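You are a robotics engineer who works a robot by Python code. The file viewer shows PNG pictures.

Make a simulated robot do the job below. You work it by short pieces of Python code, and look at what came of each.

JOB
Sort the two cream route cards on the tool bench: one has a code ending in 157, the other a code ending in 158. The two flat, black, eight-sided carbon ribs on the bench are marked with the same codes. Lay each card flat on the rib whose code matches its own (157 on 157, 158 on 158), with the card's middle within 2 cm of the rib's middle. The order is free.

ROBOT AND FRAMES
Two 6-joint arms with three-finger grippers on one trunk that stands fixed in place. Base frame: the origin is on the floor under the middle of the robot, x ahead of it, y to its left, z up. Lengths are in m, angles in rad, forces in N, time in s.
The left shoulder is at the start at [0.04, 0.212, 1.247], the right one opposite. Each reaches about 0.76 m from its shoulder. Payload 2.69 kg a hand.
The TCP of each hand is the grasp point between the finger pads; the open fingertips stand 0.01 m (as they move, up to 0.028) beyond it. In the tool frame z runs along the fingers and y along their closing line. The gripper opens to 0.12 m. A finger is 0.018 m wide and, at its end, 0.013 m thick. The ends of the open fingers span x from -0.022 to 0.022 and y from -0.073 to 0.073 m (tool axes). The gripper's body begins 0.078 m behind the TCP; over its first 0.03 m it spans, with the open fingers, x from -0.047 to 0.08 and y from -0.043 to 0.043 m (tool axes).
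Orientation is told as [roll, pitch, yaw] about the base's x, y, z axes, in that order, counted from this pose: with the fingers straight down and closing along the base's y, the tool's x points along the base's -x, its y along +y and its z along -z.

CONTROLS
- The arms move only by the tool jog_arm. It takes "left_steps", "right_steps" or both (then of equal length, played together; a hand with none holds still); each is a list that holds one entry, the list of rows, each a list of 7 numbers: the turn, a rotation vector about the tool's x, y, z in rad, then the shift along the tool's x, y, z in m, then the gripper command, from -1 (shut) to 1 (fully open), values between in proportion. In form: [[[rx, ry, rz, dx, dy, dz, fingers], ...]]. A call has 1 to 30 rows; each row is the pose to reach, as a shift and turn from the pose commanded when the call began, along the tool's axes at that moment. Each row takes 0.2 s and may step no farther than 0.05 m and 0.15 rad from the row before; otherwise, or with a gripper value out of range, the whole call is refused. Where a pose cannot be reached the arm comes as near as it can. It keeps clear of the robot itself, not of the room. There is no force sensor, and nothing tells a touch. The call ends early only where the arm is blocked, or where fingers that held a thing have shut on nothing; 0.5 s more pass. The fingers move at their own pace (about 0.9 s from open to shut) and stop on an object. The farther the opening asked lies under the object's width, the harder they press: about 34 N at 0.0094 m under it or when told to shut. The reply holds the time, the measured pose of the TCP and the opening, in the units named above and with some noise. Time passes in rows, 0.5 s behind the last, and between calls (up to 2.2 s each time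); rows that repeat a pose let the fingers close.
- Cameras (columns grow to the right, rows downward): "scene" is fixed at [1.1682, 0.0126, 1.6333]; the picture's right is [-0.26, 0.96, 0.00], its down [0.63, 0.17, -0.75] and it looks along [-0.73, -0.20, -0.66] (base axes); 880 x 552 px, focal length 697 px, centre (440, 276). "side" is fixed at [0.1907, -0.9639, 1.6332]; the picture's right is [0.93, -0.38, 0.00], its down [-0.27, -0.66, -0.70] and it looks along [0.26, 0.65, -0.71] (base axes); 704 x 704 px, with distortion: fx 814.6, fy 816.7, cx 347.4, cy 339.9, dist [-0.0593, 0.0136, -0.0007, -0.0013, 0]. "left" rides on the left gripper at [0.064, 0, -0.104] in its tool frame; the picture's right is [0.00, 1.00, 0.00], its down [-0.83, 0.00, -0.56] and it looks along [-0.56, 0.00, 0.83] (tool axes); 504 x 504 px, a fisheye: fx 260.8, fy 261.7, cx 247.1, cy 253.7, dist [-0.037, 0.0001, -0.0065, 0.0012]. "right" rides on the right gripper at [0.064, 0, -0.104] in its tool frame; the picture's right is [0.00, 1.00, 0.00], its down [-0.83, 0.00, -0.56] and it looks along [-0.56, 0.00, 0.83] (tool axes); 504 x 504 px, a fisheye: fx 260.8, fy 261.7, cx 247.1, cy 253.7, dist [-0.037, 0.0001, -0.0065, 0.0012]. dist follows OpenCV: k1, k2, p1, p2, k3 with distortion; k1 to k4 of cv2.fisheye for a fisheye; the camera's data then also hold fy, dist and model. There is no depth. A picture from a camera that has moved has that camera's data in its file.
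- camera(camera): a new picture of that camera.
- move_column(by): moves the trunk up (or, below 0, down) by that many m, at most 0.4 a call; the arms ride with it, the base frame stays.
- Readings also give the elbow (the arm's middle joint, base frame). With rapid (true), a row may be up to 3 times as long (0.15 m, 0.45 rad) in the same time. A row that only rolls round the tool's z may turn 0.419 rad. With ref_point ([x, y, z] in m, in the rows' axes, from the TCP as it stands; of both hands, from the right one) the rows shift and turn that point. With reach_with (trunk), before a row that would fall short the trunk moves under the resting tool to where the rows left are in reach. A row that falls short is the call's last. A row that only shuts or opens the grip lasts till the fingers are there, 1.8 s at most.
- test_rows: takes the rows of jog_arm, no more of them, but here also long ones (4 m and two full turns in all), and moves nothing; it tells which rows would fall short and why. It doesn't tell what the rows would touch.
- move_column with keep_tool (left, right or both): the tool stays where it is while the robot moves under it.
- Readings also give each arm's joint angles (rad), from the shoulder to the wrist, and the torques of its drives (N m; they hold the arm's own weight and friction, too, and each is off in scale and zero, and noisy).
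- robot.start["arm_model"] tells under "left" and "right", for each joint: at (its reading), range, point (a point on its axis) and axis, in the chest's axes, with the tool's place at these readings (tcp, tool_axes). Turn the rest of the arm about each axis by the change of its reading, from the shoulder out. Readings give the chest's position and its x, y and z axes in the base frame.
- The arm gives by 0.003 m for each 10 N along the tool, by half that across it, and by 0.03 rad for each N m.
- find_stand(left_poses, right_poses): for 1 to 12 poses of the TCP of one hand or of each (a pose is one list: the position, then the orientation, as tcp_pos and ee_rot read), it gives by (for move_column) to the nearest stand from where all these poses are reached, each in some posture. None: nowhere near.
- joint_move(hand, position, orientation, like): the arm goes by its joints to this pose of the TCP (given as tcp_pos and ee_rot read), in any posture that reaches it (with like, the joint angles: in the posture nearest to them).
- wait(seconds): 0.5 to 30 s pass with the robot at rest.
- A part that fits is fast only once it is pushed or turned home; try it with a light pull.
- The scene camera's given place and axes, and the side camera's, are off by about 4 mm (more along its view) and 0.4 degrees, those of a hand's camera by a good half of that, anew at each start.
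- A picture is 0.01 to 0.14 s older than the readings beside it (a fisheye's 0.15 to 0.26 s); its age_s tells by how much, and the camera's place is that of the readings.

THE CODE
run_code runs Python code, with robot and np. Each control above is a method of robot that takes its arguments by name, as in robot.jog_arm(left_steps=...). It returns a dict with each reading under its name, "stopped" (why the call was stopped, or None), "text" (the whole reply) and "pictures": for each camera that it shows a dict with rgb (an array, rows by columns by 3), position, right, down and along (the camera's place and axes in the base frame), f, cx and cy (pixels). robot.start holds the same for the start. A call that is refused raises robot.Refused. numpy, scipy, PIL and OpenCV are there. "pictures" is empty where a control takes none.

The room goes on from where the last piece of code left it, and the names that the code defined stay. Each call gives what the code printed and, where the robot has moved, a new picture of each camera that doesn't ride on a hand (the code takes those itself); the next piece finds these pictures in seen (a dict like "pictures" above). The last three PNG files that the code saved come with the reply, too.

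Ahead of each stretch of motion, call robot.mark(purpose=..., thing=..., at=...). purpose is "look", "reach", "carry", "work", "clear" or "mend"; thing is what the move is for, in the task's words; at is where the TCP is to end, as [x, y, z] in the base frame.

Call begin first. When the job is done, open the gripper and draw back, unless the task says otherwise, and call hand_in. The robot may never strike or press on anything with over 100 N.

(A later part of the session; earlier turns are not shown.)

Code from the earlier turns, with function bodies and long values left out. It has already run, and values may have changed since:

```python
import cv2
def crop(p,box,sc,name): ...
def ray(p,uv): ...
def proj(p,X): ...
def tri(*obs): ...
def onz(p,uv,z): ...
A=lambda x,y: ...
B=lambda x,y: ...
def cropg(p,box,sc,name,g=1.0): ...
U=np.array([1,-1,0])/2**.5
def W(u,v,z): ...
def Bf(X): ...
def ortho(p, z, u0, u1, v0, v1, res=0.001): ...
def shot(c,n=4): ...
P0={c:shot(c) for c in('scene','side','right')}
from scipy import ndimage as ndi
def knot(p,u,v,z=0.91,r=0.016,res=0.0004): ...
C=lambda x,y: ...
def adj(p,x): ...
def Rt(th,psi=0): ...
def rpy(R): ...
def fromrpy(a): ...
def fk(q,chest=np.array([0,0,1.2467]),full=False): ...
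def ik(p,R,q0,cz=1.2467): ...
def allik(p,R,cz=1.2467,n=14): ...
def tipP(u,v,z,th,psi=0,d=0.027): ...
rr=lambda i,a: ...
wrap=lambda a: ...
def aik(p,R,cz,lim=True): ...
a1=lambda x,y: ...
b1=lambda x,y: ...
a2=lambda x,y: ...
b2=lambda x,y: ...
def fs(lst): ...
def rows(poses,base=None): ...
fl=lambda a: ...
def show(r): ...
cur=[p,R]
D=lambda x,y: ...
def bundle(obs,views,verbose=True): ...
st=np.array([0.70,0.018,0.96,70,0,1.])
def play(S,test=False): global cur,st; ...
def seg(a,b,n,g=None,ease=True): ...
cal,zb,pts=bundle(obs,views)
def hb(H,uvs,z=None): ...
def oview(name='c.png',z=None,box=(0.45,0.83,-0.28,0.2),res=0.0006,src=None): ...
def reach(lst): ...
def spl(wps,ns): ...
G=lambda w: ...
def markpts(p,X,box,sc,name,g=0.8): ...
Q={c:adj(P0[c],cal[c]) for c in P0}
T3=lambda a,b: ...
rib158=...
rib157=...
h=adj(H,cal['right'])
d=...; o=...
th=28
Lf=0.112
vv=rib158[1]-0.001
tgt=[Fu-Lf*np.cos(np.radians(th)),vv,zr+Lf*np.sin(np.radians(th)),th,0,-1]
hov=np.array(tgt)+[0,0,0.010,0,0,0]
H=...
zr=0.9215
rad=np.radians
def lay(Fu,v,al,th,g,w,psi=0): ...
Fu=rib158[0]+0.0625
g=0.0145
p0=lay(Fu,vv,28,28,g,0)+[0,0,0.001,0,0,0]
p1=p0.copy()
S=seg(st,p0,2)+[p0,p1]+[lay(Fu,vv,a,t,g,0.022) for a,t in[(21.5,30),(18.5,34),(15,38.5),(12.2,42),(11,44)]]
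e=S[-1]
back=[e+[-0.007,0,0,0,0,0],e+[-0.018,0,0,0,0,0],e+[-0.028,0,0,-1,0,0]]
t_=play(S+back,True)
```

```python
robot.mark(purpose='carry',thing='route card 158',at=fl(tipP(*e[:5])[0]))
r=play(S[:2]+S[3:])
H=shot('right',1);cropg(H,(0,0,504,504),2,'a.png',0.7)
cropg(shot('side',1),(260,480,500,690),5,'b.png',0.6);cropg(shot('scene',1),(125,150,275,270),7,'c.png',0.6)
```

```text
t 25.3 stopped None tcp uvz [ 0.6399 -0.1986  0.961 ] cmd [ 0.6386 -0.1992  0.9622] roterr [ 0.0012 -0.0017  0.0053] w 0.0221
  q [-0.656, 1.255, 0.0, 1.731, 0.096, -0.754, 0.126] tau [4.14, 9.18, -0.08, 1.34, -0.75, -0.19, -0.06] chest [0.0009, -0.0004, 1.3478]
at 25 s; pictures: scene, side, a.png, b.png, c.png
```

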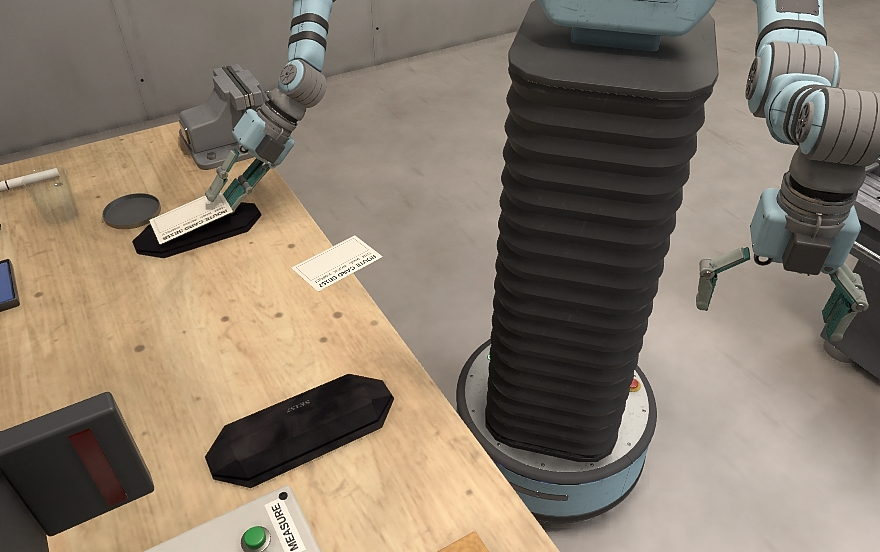

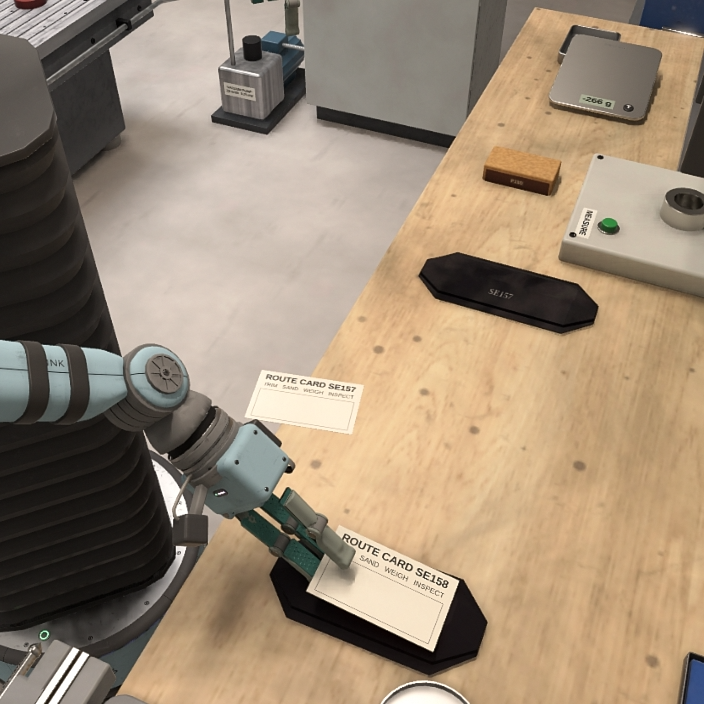

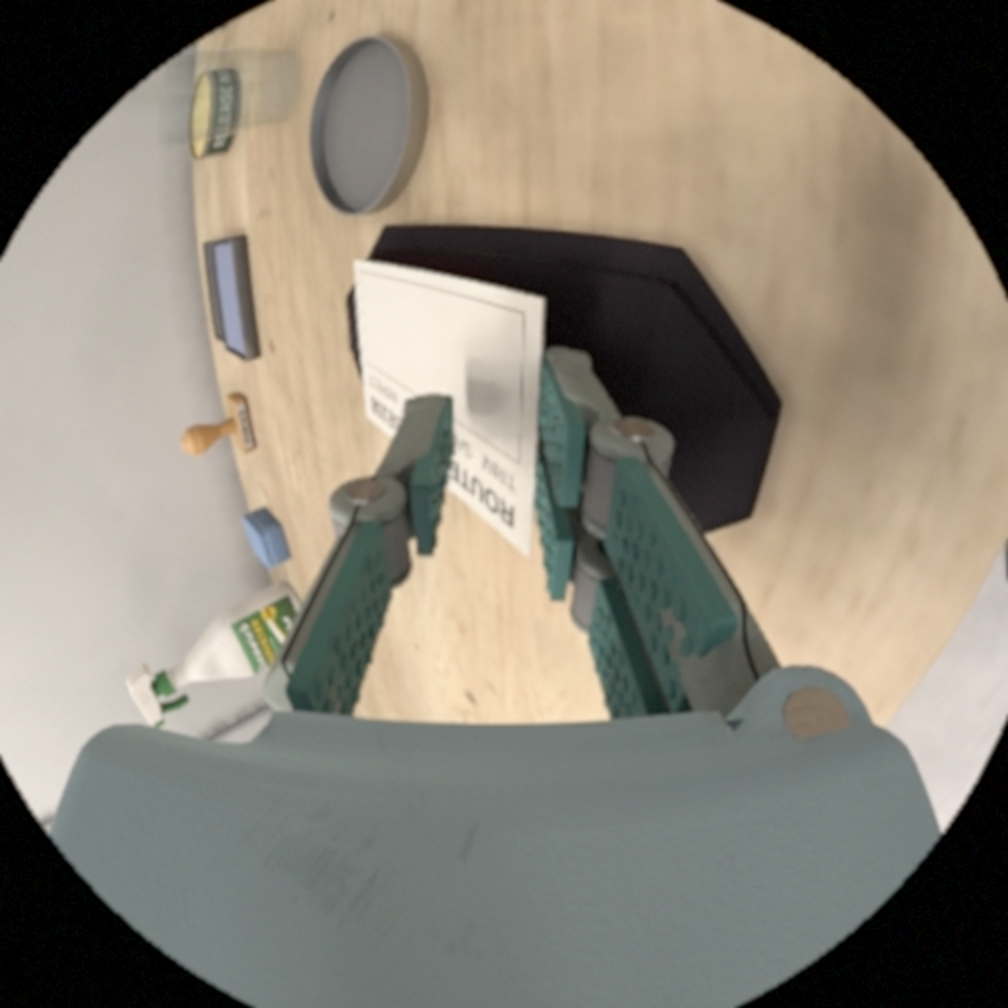

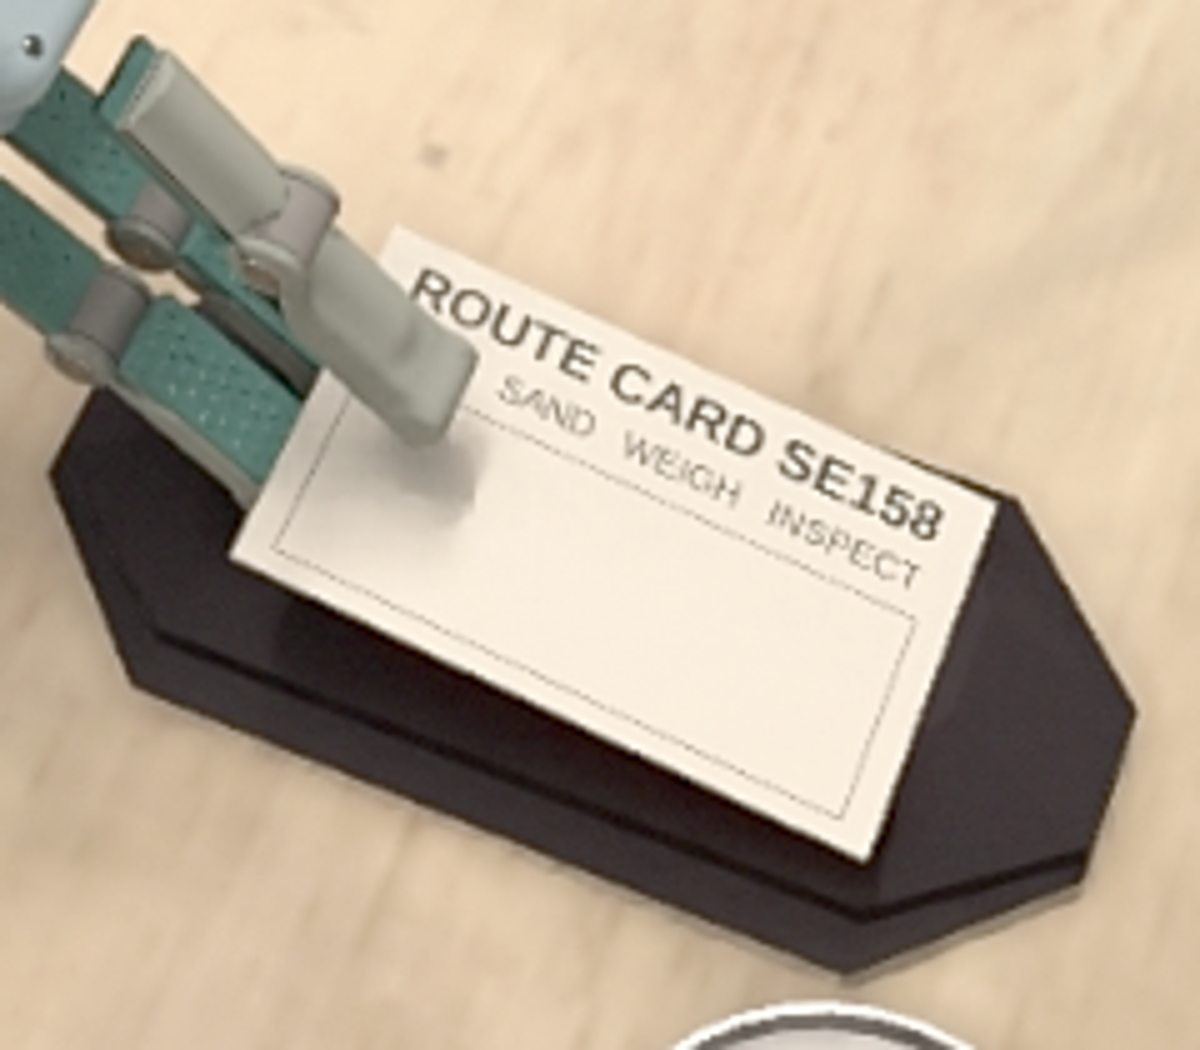

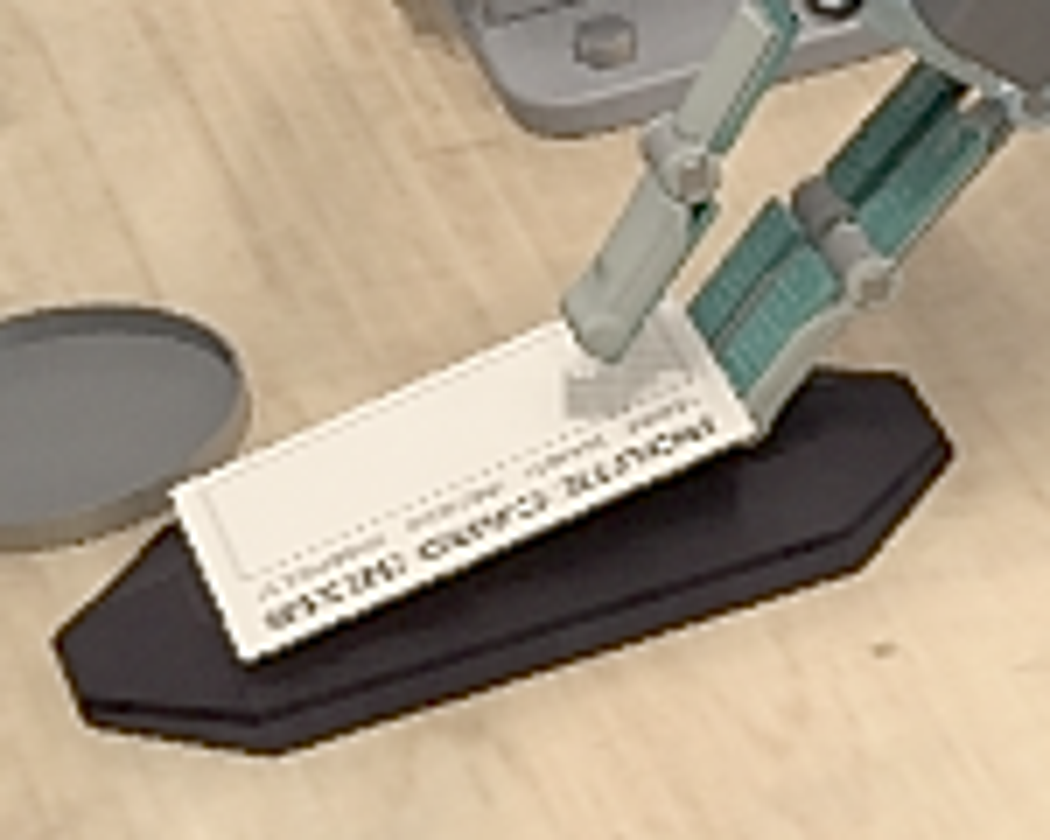

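```python
a3=lambda x,y:(125+x/7-.5,150+y/7-.5); b3=lambda x,y:(260+x/5-.5,480+y/5-.5)
print(T3(a3(168,491),b3(867,864)),T3(a3(245,665),b3(999,503)),T3(a3(760,430),b3(397,224)))
robot.mark(purpose='clear',thing='route card 158',at=fl(tipP(*(e+[-0.018,0,0,0,0,0])[:5])[0]))
r=play([e+[-0.005,0,0,0,0,0],e+[-0.011,0,0,0,0,0],e+[-0.018,0,0,0,0,0]])
H=shot('right',1);cropg(H,(0,0,504,504),2,'a.png',0.7)
cropg(shot('side',1),(260,480,500,690),5,'b.png',0.6);cropg(shot('scene',1),(125,150,275,270),7,'c.png',0.6)
```

```text
[ 0.771  -0.2368  0.9181] [ 0.771  -0.1593  0.9179] [ 0.6447 -0.1592  0.9388]
t 26.4 stopped None tcp uvz [ 0.6198 -0.1994  0.962 ] cmd [ 0.6206 -0.1992  0.9622] roterr [-0.0019  0.001   0.001 ] w 0.0221
  q [-0.773, 1.325, 0.0, 1.81, 0.023, -0.798, 0.295] tau [3.84, 8.32, -0.12, 0.7, -0.71, -0.35, -0.04] chest [0.0009, -0.0003, 1.3478]
at 26 s; pictures: scene, side, a.png, b.png, c.png
```

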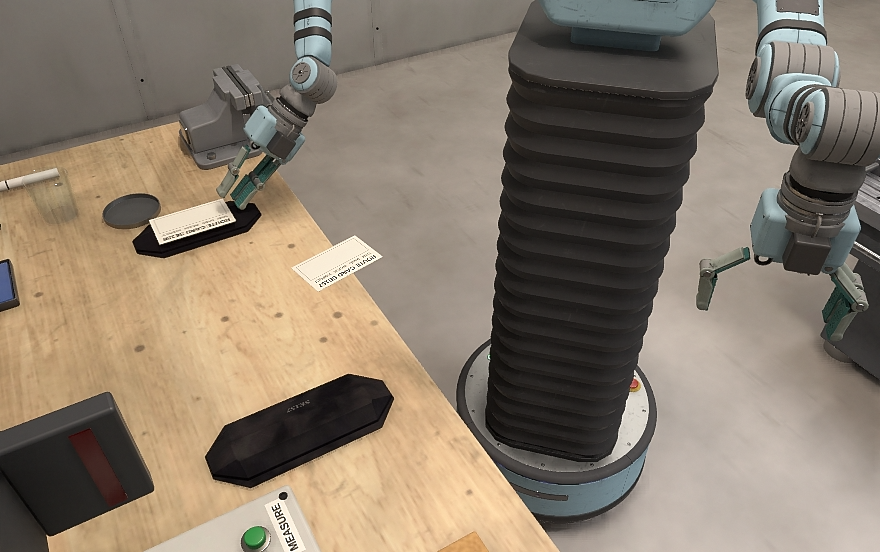

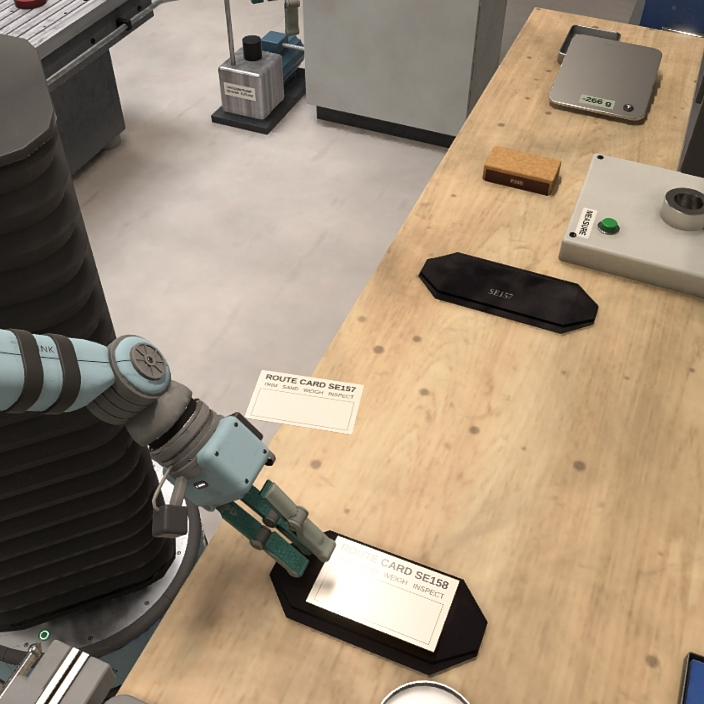

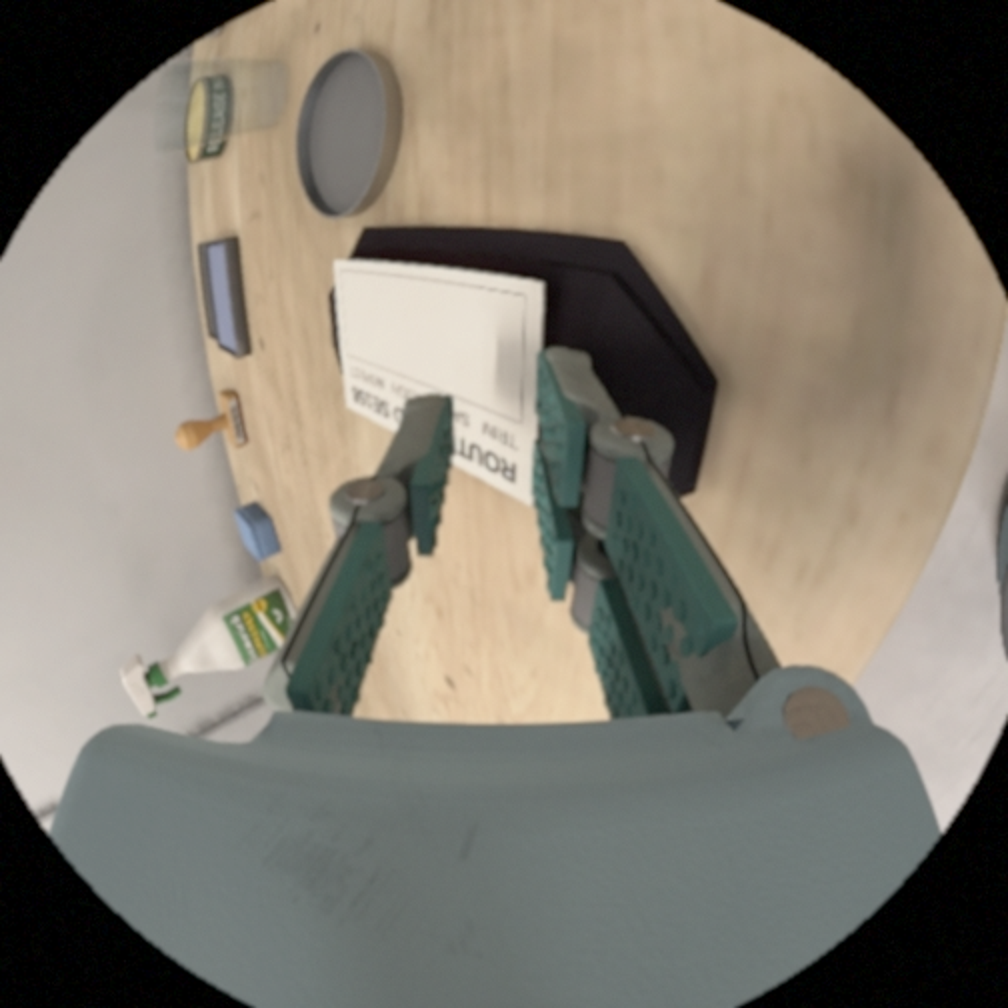

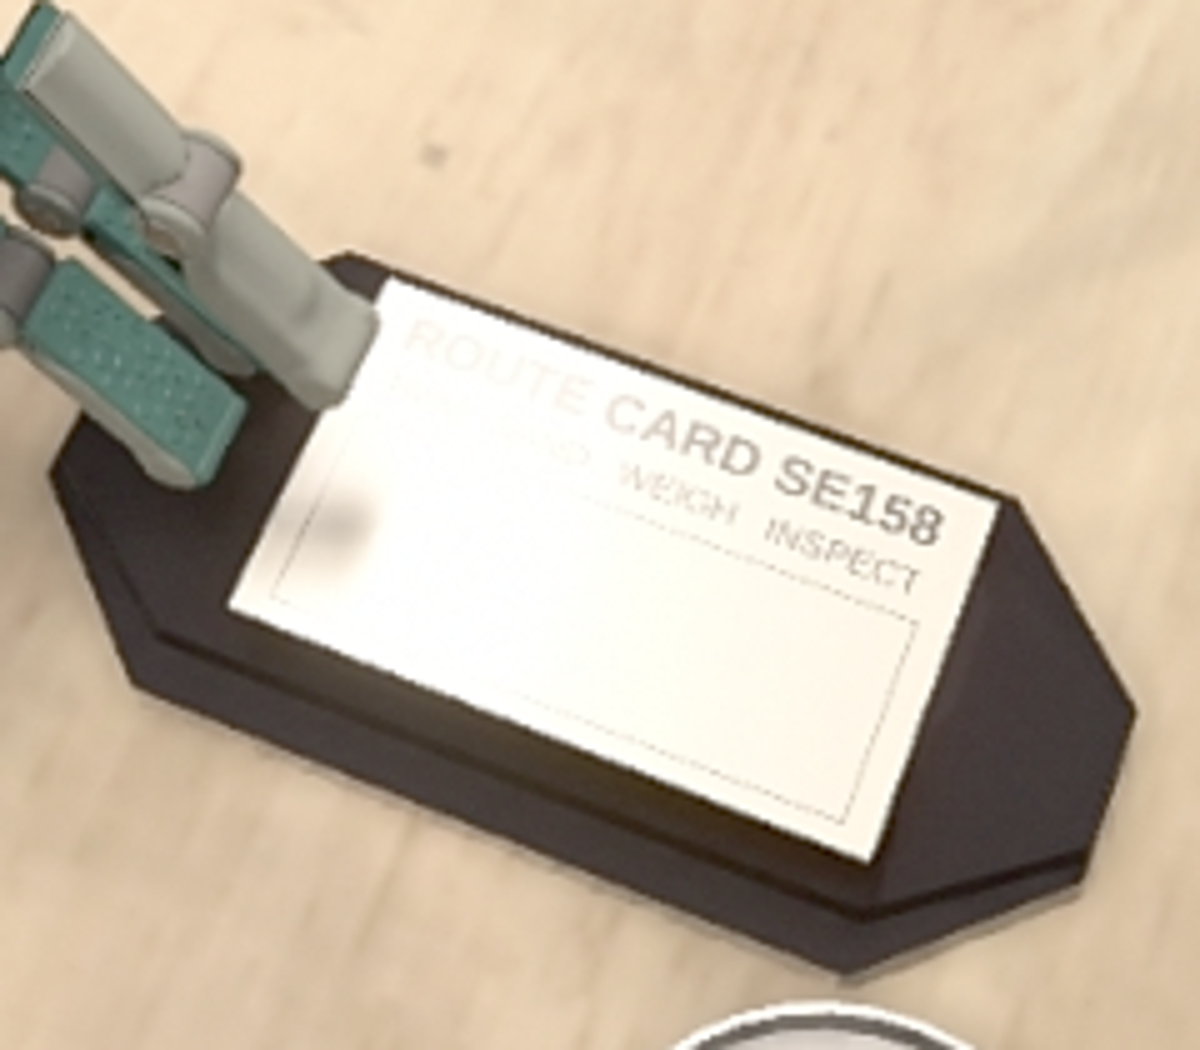

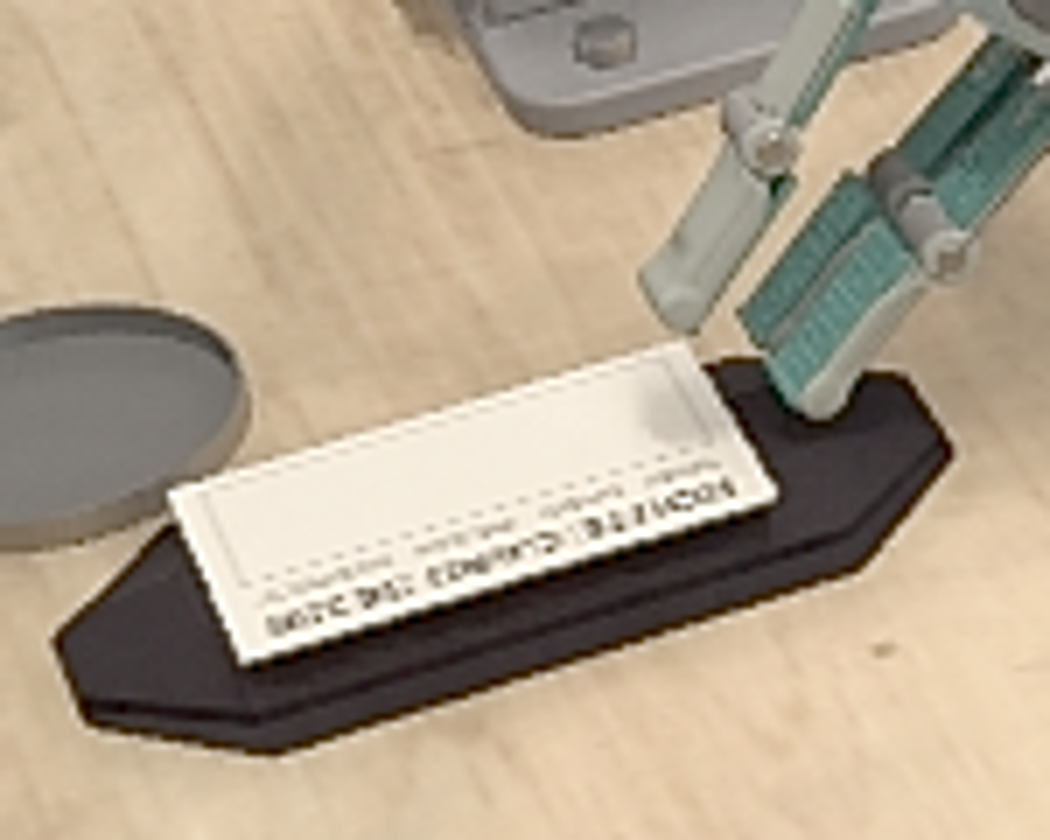

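```python
c158=np.array([T3(a3(165,492),b3(871,864)),T3(a3(242,667),b3(1002,503)),T3(a3(779,495),b3(388,276)),T3(a3(680,339),b3(227,606))]);print(c158,c158.mean(0)-rib158)
Sd=adj(seen['side'],cal['side']);Sc=adj(seen['scene'],cal['scene'])
def cardfit(p,z,box,res=0.0003):
    im=ortho(p,z,*box,res).astype(float)
    m=((im[...,2]>185)&(im[...,0]>228)&(im[...,1]>218)).astype(np.uint8)
    m=cv2.morphologyEx(m,cv2.MORPH_CLOSE,np.ones((15,15)));m=ndi.binary_fill_holes(m).astype(np.uint8);m=cv2.morphologyEx(m,cv2.MORPH_OPEN,np.ones((15,15)))
    c=max(cv2.findContours(m,cv2.RETR_EXTERNAL,cv2.CHAIN_APPROX_NONE)[0],key=cv2.contourArea)
    (x,y),(w,h),a=cv2.minAreaRect(c);return np.array([box[1]-y*res,box[3]-x*res,w*res,h*res,a])
f1=cardfit(Sd,0.8978,(0.44,0.62,-0.08,0.09));f2=cardfit(Sc,0.8978,(0.44,0.62,-0.08,0.09));print(f1,f2)
c7=(f1[:2]+f2[:2])/2;ax=np.array([np.cos(rad(11)),np.sin(rad(11))])
tp=c7-ax*(0.0635-0.0155);print(tp)
S=spl([[0.622,-0.196,0.950,40,0,G(0.022)],[0.55,-0.155,0.957,23,5,G(0.034)],[0.484,-0.118,0.934,8,10,G(0.04)],[0.468,-0.088,0.902,0,11,G(0.04)],[tp[0]-0.009,tp[1]-0.03,0.8995,0,11,G(0.036)],[tp[0],tp[1],0.8995,0,11,G(0.024)]],[2,3,3,2,2,3])
t_=play(S,True);print(t_)
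if t_.startswith('every') and np.abs(c7-[0.531,0.002]).max()<0.003:
    robot.mark(purpose='reach',thing='route card 157',at=fl(tipP(*S[-1][:5])[0]))
    r=play(S)
    H=shot('right',1);cropg(H,(0,0,504,504),2,'a.png')
    oview(src={c:shot(c,1) for c in('scene','side')},box=(0.42,0.66,-0.12,0.12),res=0.0003)
```

```text
[[ 0.7717 -0.2366  0.9182]
 [ 0.7717 -0.159   0.9178]
 [ 0.6434 -0.1597  0.9189]
 [ 0.6442 -0.2366  0.9188]] [0.0061 0.0002 0.0145]
[ 0.5311  0.0021  0.1278  0.0768 78.2692] [ 0.5312  0.0024  0.1275  0.0768 78.2574]
[ 0.4841 -0.0069]
every row is in reach
t 29.8 stopped None tcp uvz [ 0.4563 -0.0115  0.8985] cmd [ 0.4576 -0.0121  0.8995] roterr [ 0.0042  0.0034 -0.001 ] w 0.0239
  q [-0.375, -0.014, 0.0, 1.299, -2.311, -0.855, 0.929] tau [1.05, 1.09, -0.08, 4.95, -0.68, -1.11, -0.03] chest [0.001, -0.0, 1.3478]
at 30 s; pictures: scene, side, a.png, c.png
```

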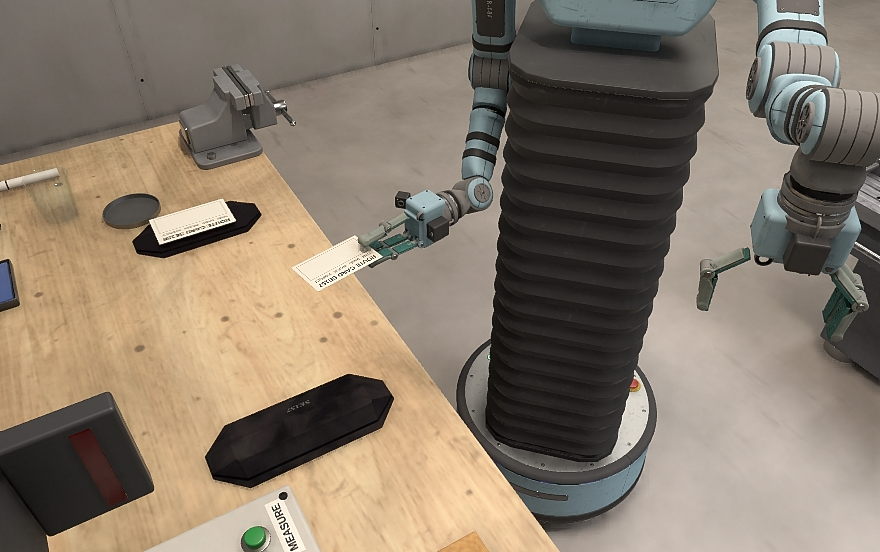

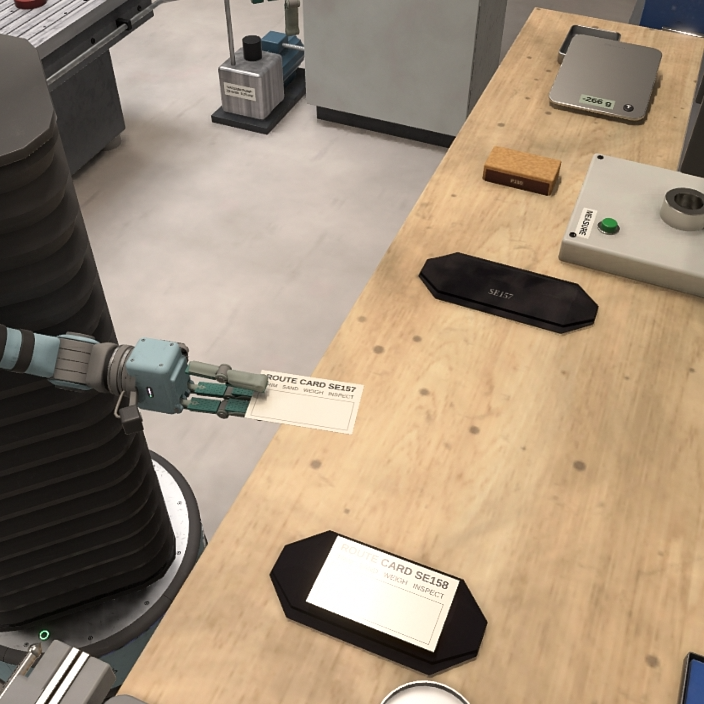

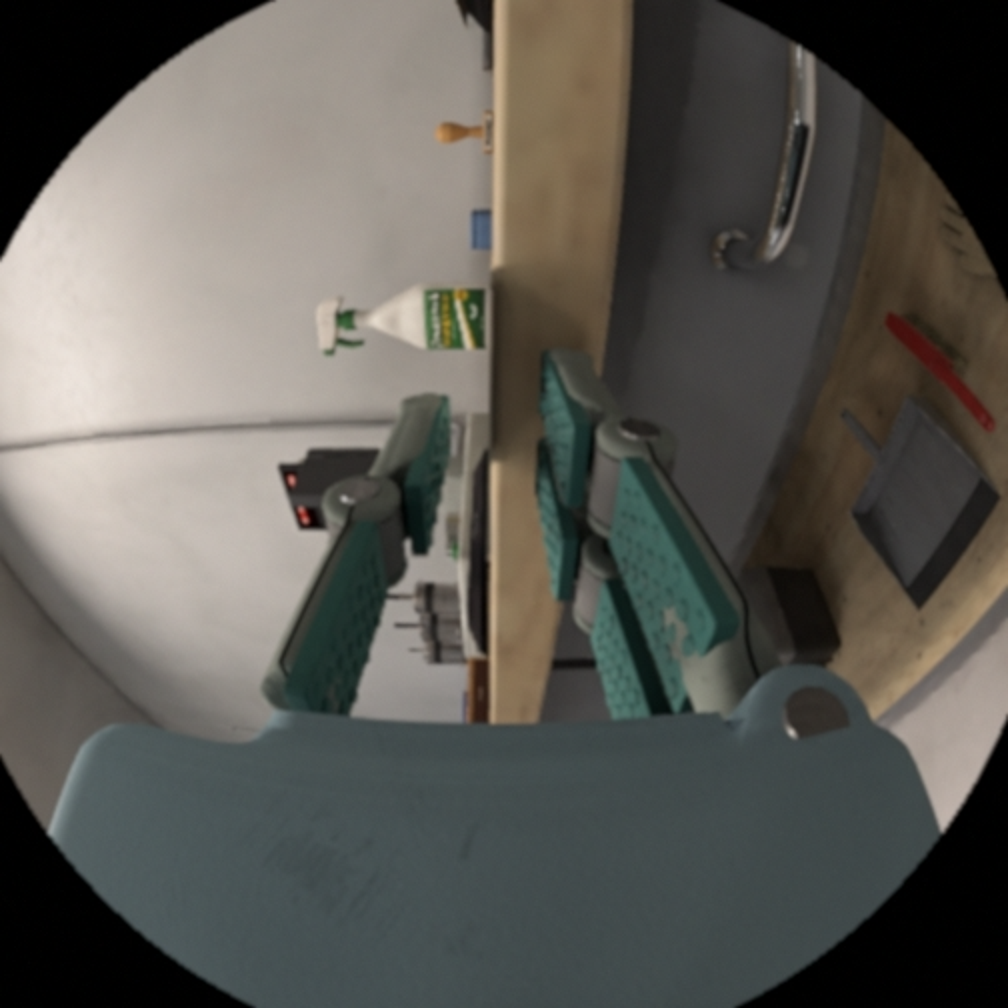

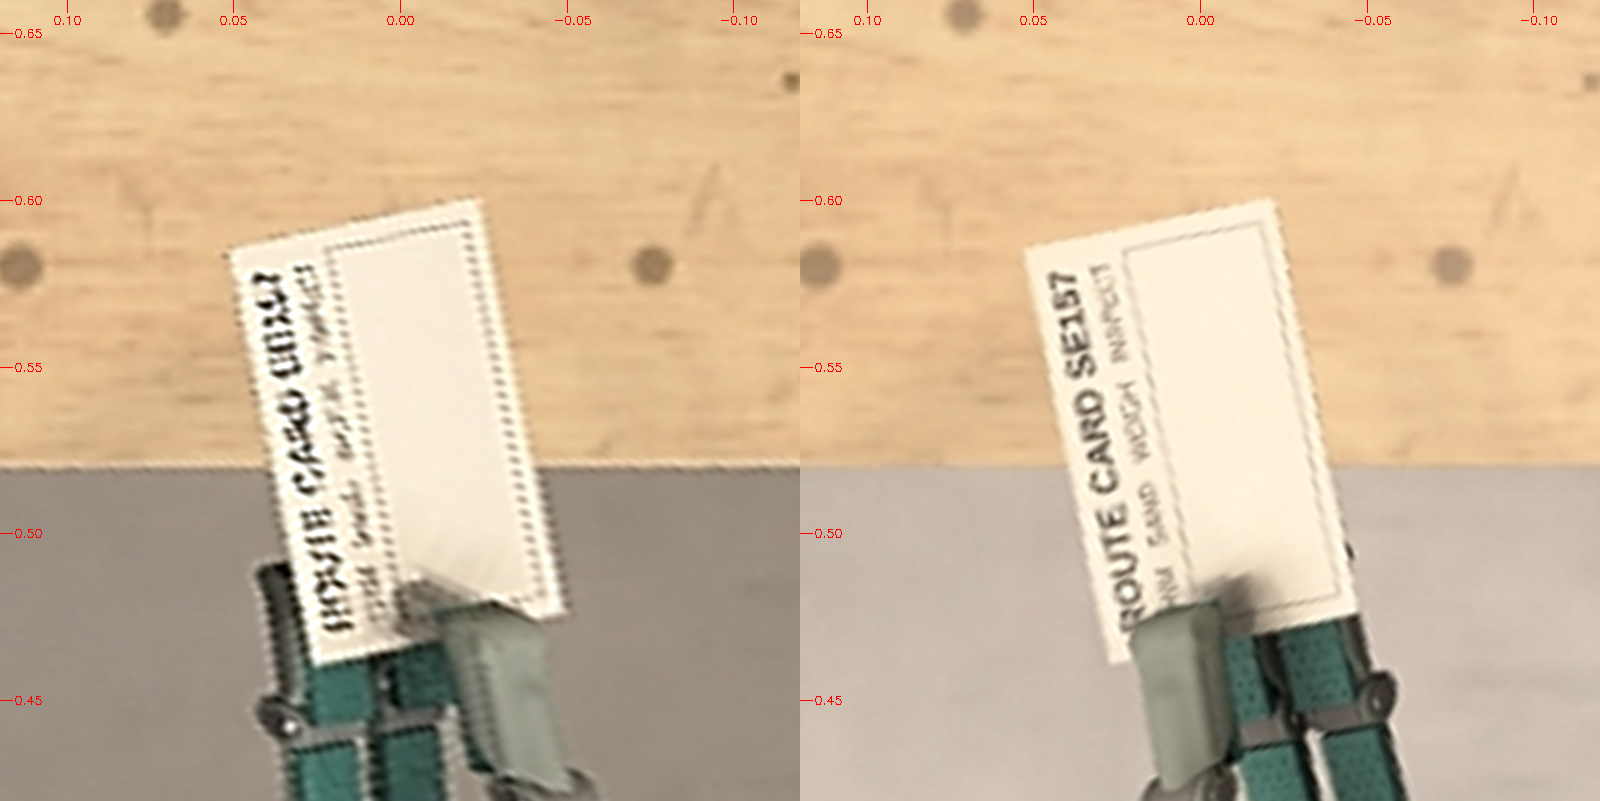

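```python
Fu=rib157[0]+0.0625-0.003;v7=rib157[1]-0.0002;g=0.0145;ps=-0.6
zr=0.9215
p0=lay(Fu,v7,28,28,g,0,ps)+[0,0,0.001,0,0,0]
hi=p0+[0,0,0.09+0.010,0,0,0]
st_=st.copy();pin=st+[0,0,0.001,0,0,0];pin[5]=-1;st=pin
S=spl([[0.488,-0.004,0.925,0,11,-1],[0.585,0.13,1.025,13,7,-1],hi],[2,5,6]);st=st_
t_=play(S,True);print(t_,hi)
for a in[p0,lay(Fu,v7,11,44,g,0.022)]: print([q.round(2).tolist() for q in aik(*tipP(*a[:5]),1.257) if q[5]<0][:1])
if t_.startswith('every'):
    r=play([pin])
    print(r['right_width'])
    if 0.0001<r['right_width']<0.0015:
        robot.mark(purpose='carry',thing='route card 157',at=fl(tipP(*p0[:5])[0]))
        r=play(S)
```

```text
right hand would fall short: row 7, 8, 9, 10, 11, 12, 13 (row 7: the arm would meet the robot's body; short by 0.042 m and 0.052 rad; another posture of the arm reaches the last pose; with reach_with the robot looks for a place from which the rows are in reach) [ 0.6615  0.2809  1.0751 28.     -0.6    -1.    ]
[[0.87, -0.21, 0.0, 0.81, -1.07, -1.09, -0.43]]
[[0.99, -0.15, 0.0, 0.67, -0.74, -1.18, -0.57]]
at 30 s; pictures: scene, side
```

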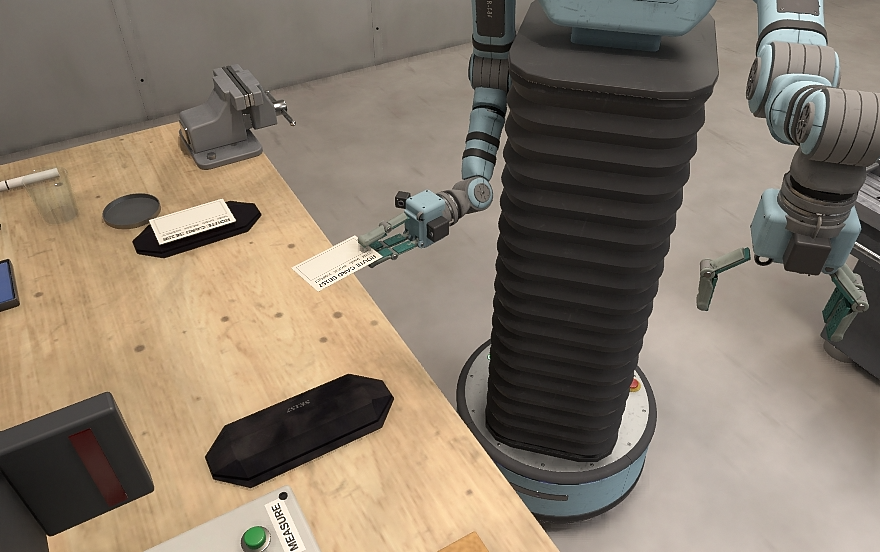

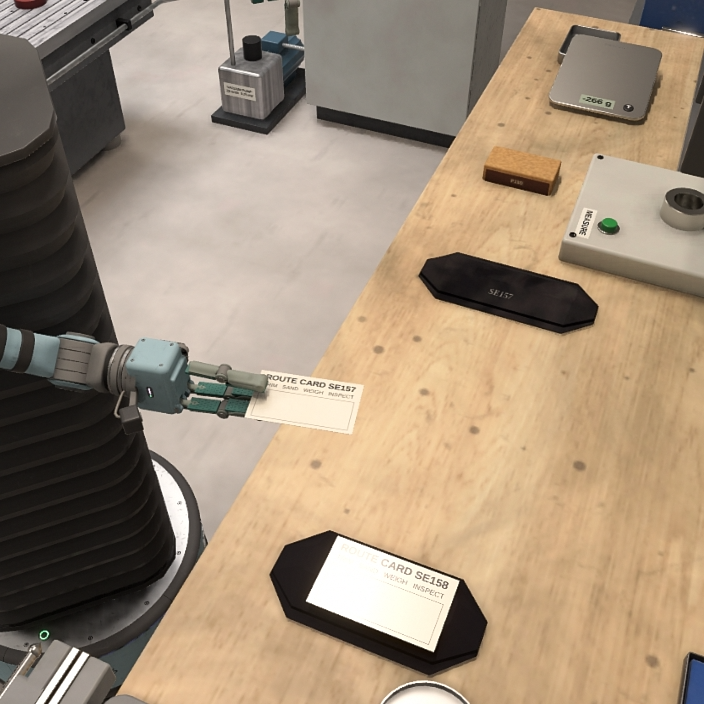

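```python
st=pin
S=spl([[0.492,-0.005,0.928,0,11,-1],[0.615,0.085,1.005,14,11,-1],hi],[2,5,7]);st=st_
t_=play(S,True);print(t_)
print([[q.round(2).tolist()[:2] for q in aik(*tipP(*a[:5]),1.347) if q[5]<0][:1] for a in S])
if t_.startswith('every'):
    r=play([pin])
    if 0.0001<r['right_width']<0.0015:
        robot.mark(purpose='carry',thing='route card 157',at=fl(tipP(*p0[:5])[0]))
        r=play(S)
```

```text
every row is in reach
[[[-0.41, -0.0]], [[-0.43, 0.0]], [[-0.42, 0.02]], [[-0.36, 0.05]], [[-0.27, 0.09]], [[-0.15, 0.11]], [[-0.04, 0.11]], [[0.06, 0.07]], [[0.16, 0.03]], [[0.28, -0.02]], [[0.4, -0.08]], [[0.53, -0.13]], [[0.68, -0.17]], [[0.87, -0.21]]]
t 30.5 stopped None tcp uvz [ 0.4555 -0.012   0.8989] cmd [ 0.4576 -0.0121  0.9005] roterr [ 0.0042  0.0034 -0.001 ] w 0.0004
  q [-0.377, -0.012, 0.0, 1.304, -2.309, -0.853, 0.927] tau [1.79, 1.07, -0.07, 4.32, -0.74, -1.19, 0.01] chest [0.0008, -0.0001, 1.3478]
t 33.9 stopped None tcp uvz [0.6358 0.2845 1.09  ] cmd [0.6376 0.2812 1.0878] roterr [-0.0011 -0.0023 -0.0001] w 0.0004
  q [0.869, -0.216, 0.0, 0.843, -1.061, -1.11, -0.471] tau [16.5, -1.27, -0.18, 5.56, -1.16, 0.64, 0.03] chest [0.0005, -0.0003, 1.3478]
at 34 s; pictures: scene, side
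```

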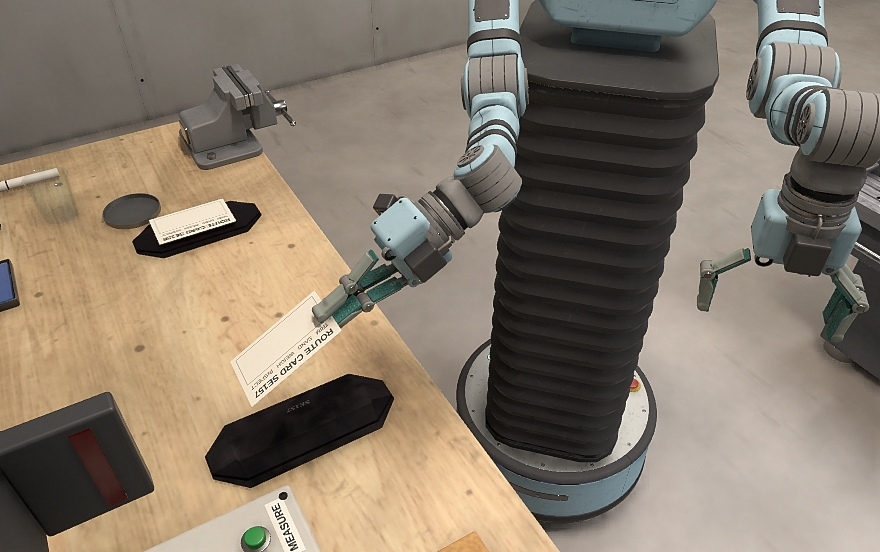

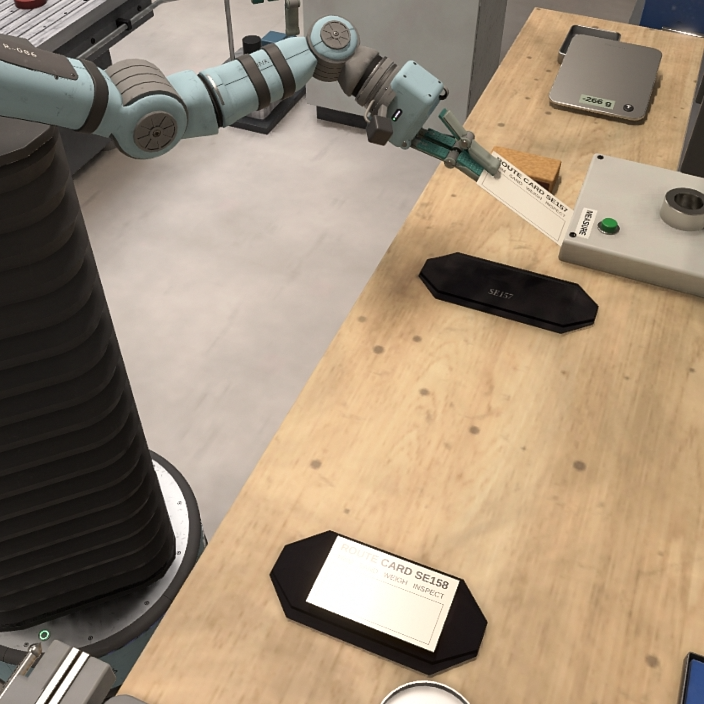

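```python
r=robot.move_column(by=-0.09)
st=st+[0,0,-0.09,0,0,0];cur=list(tipP(*st[:5]));show(r)
Sd=adj(shot('side',1),cal['side']);Sc=adj(shot('scene',1),cal['scene'])
X=[cur[0]+cur[1]@np.array([x,0,z]) for x in(-.038,.038) for z in(0.027-0.0145,0.027+Lf)];print(Bf(X))
markpts(Sd,X,(420,200,610,345),6,'b.png',0.6);markpts(Sc,X,(195,330,405,500),6,'c.png',0.6)
```

```text
t 35.6 stopped None tcp uvz [0.6361 0.2843 0.9984] cmd [0.6376 0.2812 0.9978] roterr [ 0.0009  0.0004 -0.0009] w 0.0004
  q [0.871, -0.218, 0.0, 0.84, -1.065, -1.112, -0.468] tau [16.58, -1.06, -0.14, 5.86, -1.03, 0.66, -0.06] chest [0.0, -0.0011, 1.2562]
[[0.6491 0.3191 0.9919]
 [0.7608 0.3179 0.9325]
 [0.6483 0.2431 0.9919]
 [0.76   0.2419 0.9325]]
at 36 s; pictures: scene, side, b.png, c.png
```

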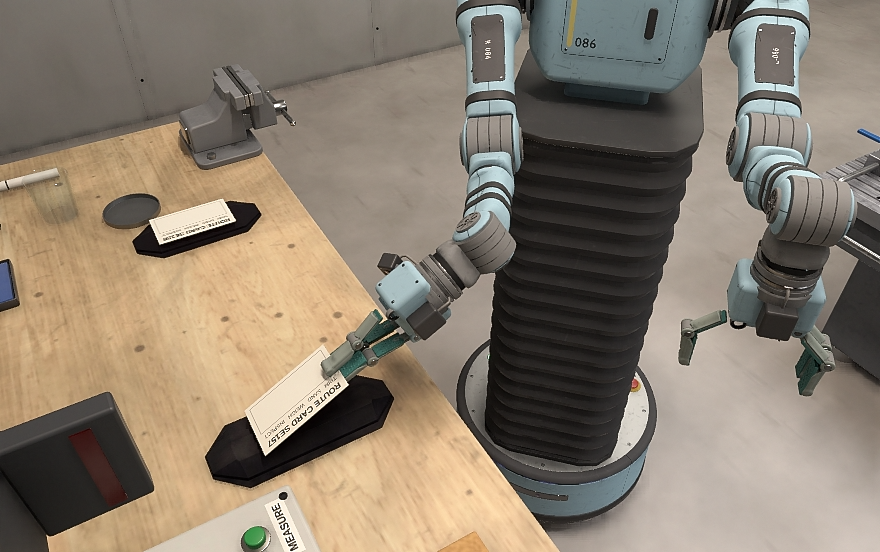

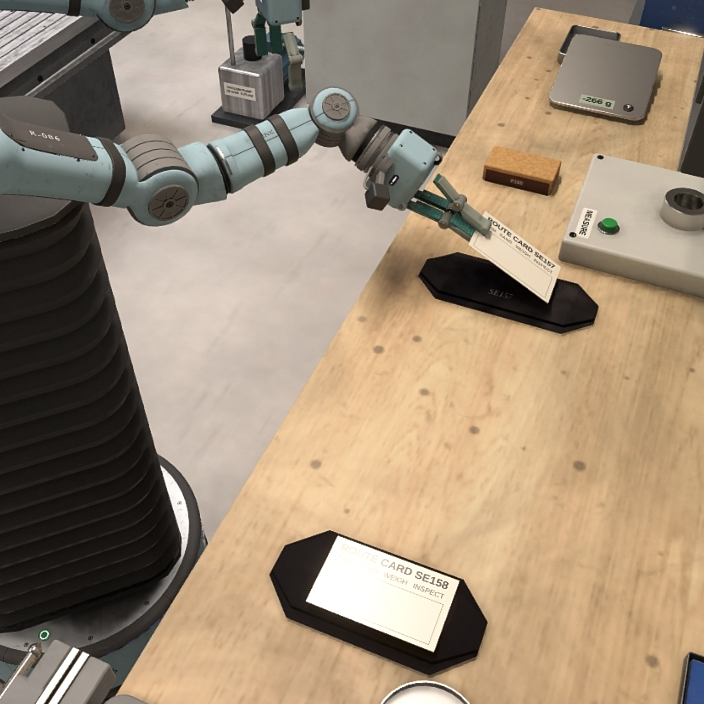

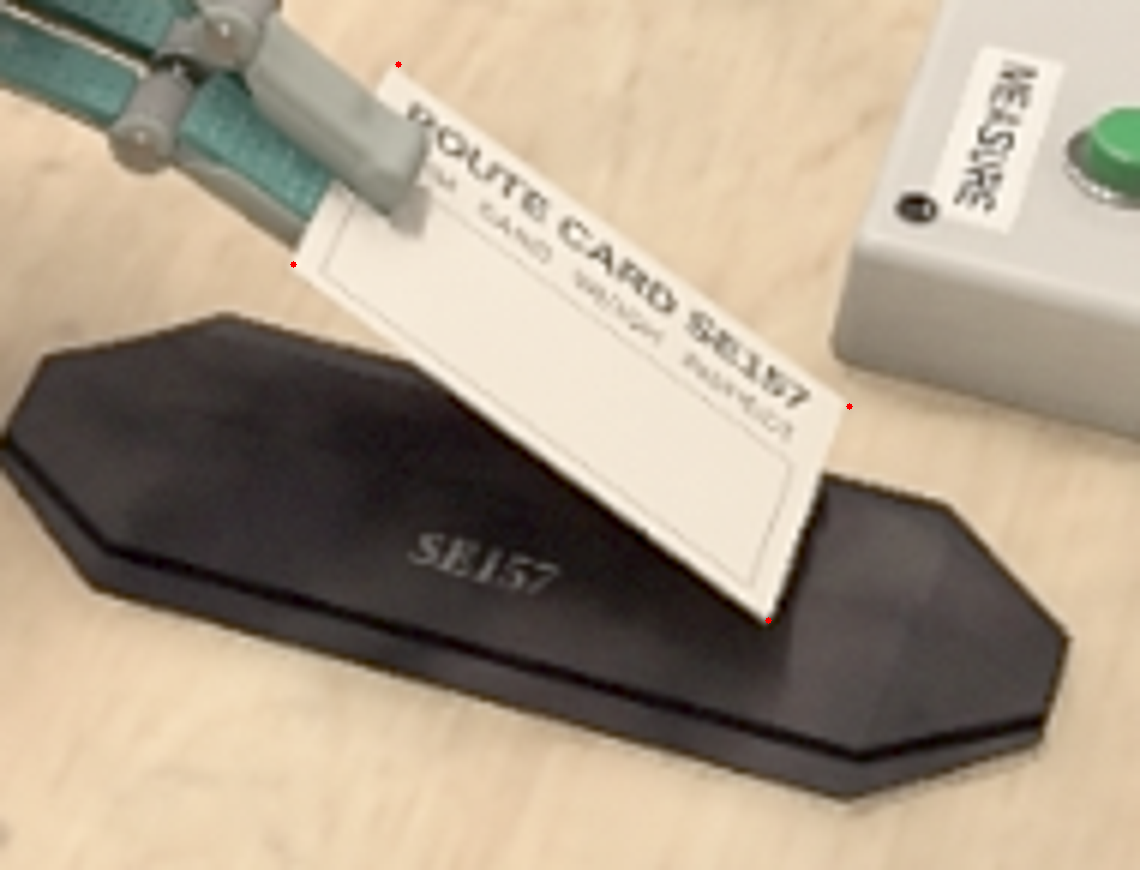

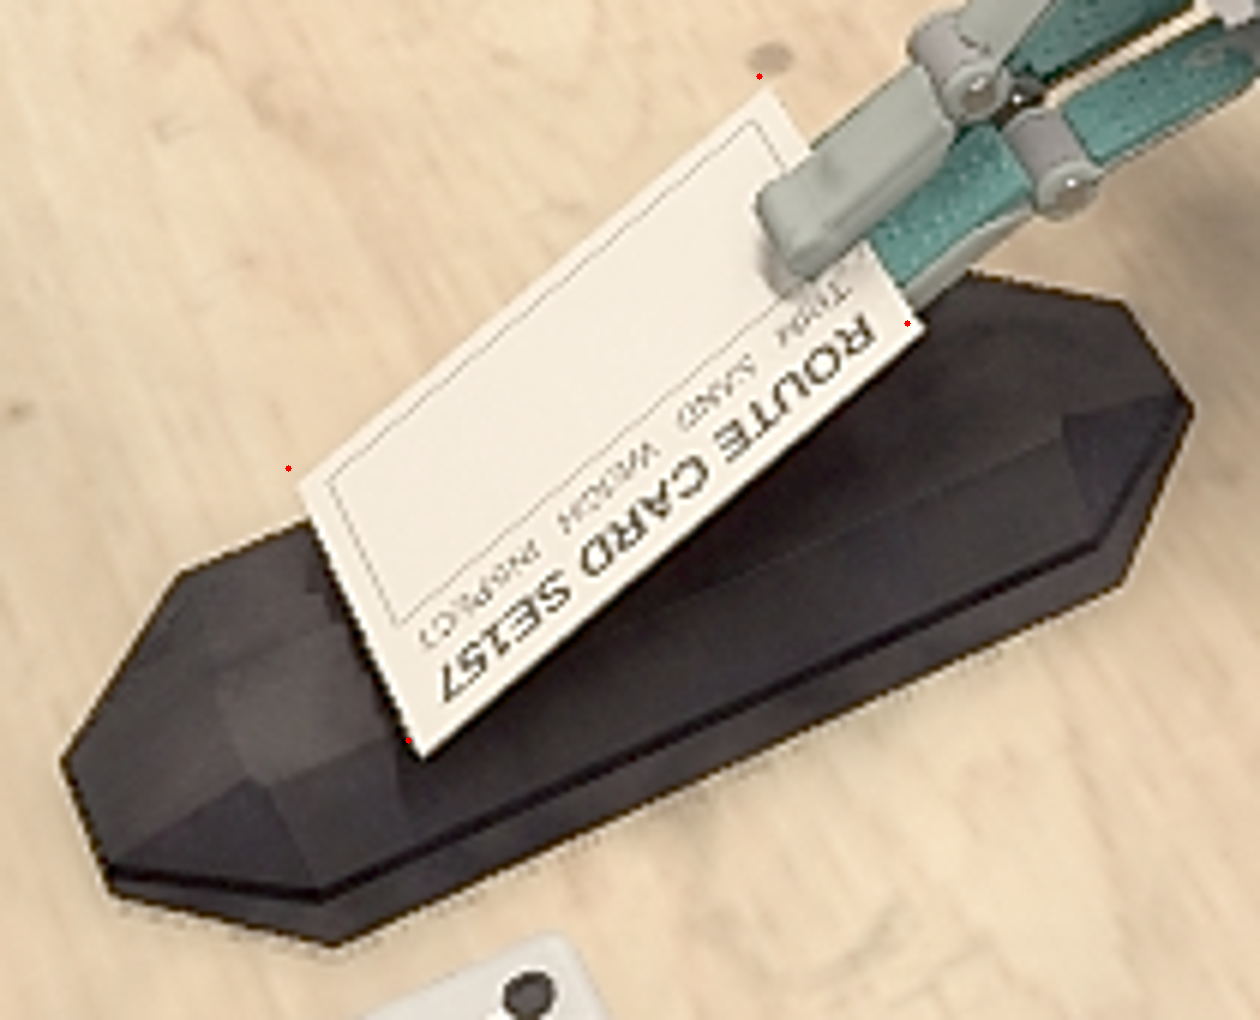

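```python
a4=lambda x,y:(195+x/6-.5,330+y/6-.5); b4=lambda x,y:(420+x/6-.5,200+y/6-.5)
cc=np.array([T3(a4(298,483),b4(768,624)),T3(a4(423,760),b4(850,404)),T3(a4(768,85),b4(292,262)),T3(a4(926,328),b4(397,62))]);print(cc)
off=cc[:2].mean(0)-Bf(X)[[1,3]].mean(0);off[1]=cc[:,1].mean()-Bf(X)[:,1].mean();print('off',off)
zr=0.9192-off[2];Fu=rib157[0]+0.0635-0.003-off[0];v7=rib157[1]+0.0004-off[1]
p0=lay(Fu,v7,28,28,g,0,ps)+[0,0,0.0012,0,0,0];p1=p0.copy();p1[5]=G(0.022)
S=seg(st,p0,3)+[p1]+[lay(Fu,v7,a,t,g,0.022,ps) for a,t in[(21.5,30),(18.5,34),(15,38.5),(12.4,42),(11.3,44)]]
e=S[-1];back=[e+[-0.005,0,0,0,0,0],e+[-0.011,0,0,0,0,0],e+[-0.019,0,0,0,0,0]]
t_=play(S+back,True);print(t_,p0-st)
if t_.startswith('every') and np.abs(off).max()<0.005:
    robot.mark(purpose='carry',thing='route card 157',at=fl(tipP(*e[:5])[0]))
    r=play(S)
    if not r['stopped']:
        robot.mark(purpose='clear',thing='route card 157',at=fl(tipP(*back[-1][:5])[0]))
        r=play(back)
    H=shot('right',1);cropg(H,(0,0,504,504),2,'a.png',0.7)
    cropg(shot('side',1),(420,200,610,345),6,'b.png',0.6);cropg(shot('scene',1),(195,330,405,500),6,'c.png',0.6)
```

```text
[[0.7596 0.2443 0.9297]
 [0.76   0.322  0.9299]
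 [0.6474 0.2453 0.9908]
 [0.6472 0.3214 0.991 ]]
off [-0.0006  0.0027 -0.0027]
every row is in reach [ 0.0016 -0.0021 -0.0094  0.     -0.      0.    ]
t 38.0 stopped None tcp uvz [0.6363 0.2809 0.9634] cmd [0.6366 0.279  0.9633] roterr [0.0021 0.0028 0.0013] w 0.022
  q [1.002, -0.15, 0.0, 0.653, -0.747, -1.187, -0.548] tau [17.62, -0.45, -0.11, 5.71, -0.82, 0.52, -0.05] chest [0.0002, -0.0012, 1.2563]
t 39.1 stopped None tcp uvz [0.6153 0.2831 0.9635] cmd [0.6176 0.279  0.9633] roterr [0.0021 0.0021 0.002 ] w 0.022
  q [0.925, -0.188, 0.0, 0.801, -0.768, -1.255, -0.586] tau [17.69, -1.75, -0.18, 5.28, -0.96, 0.63, 0.04] chest [0.0, -0.001, 1.2564]
at 39 s; pictures: scene, side, a.png, b.png, c.png
```

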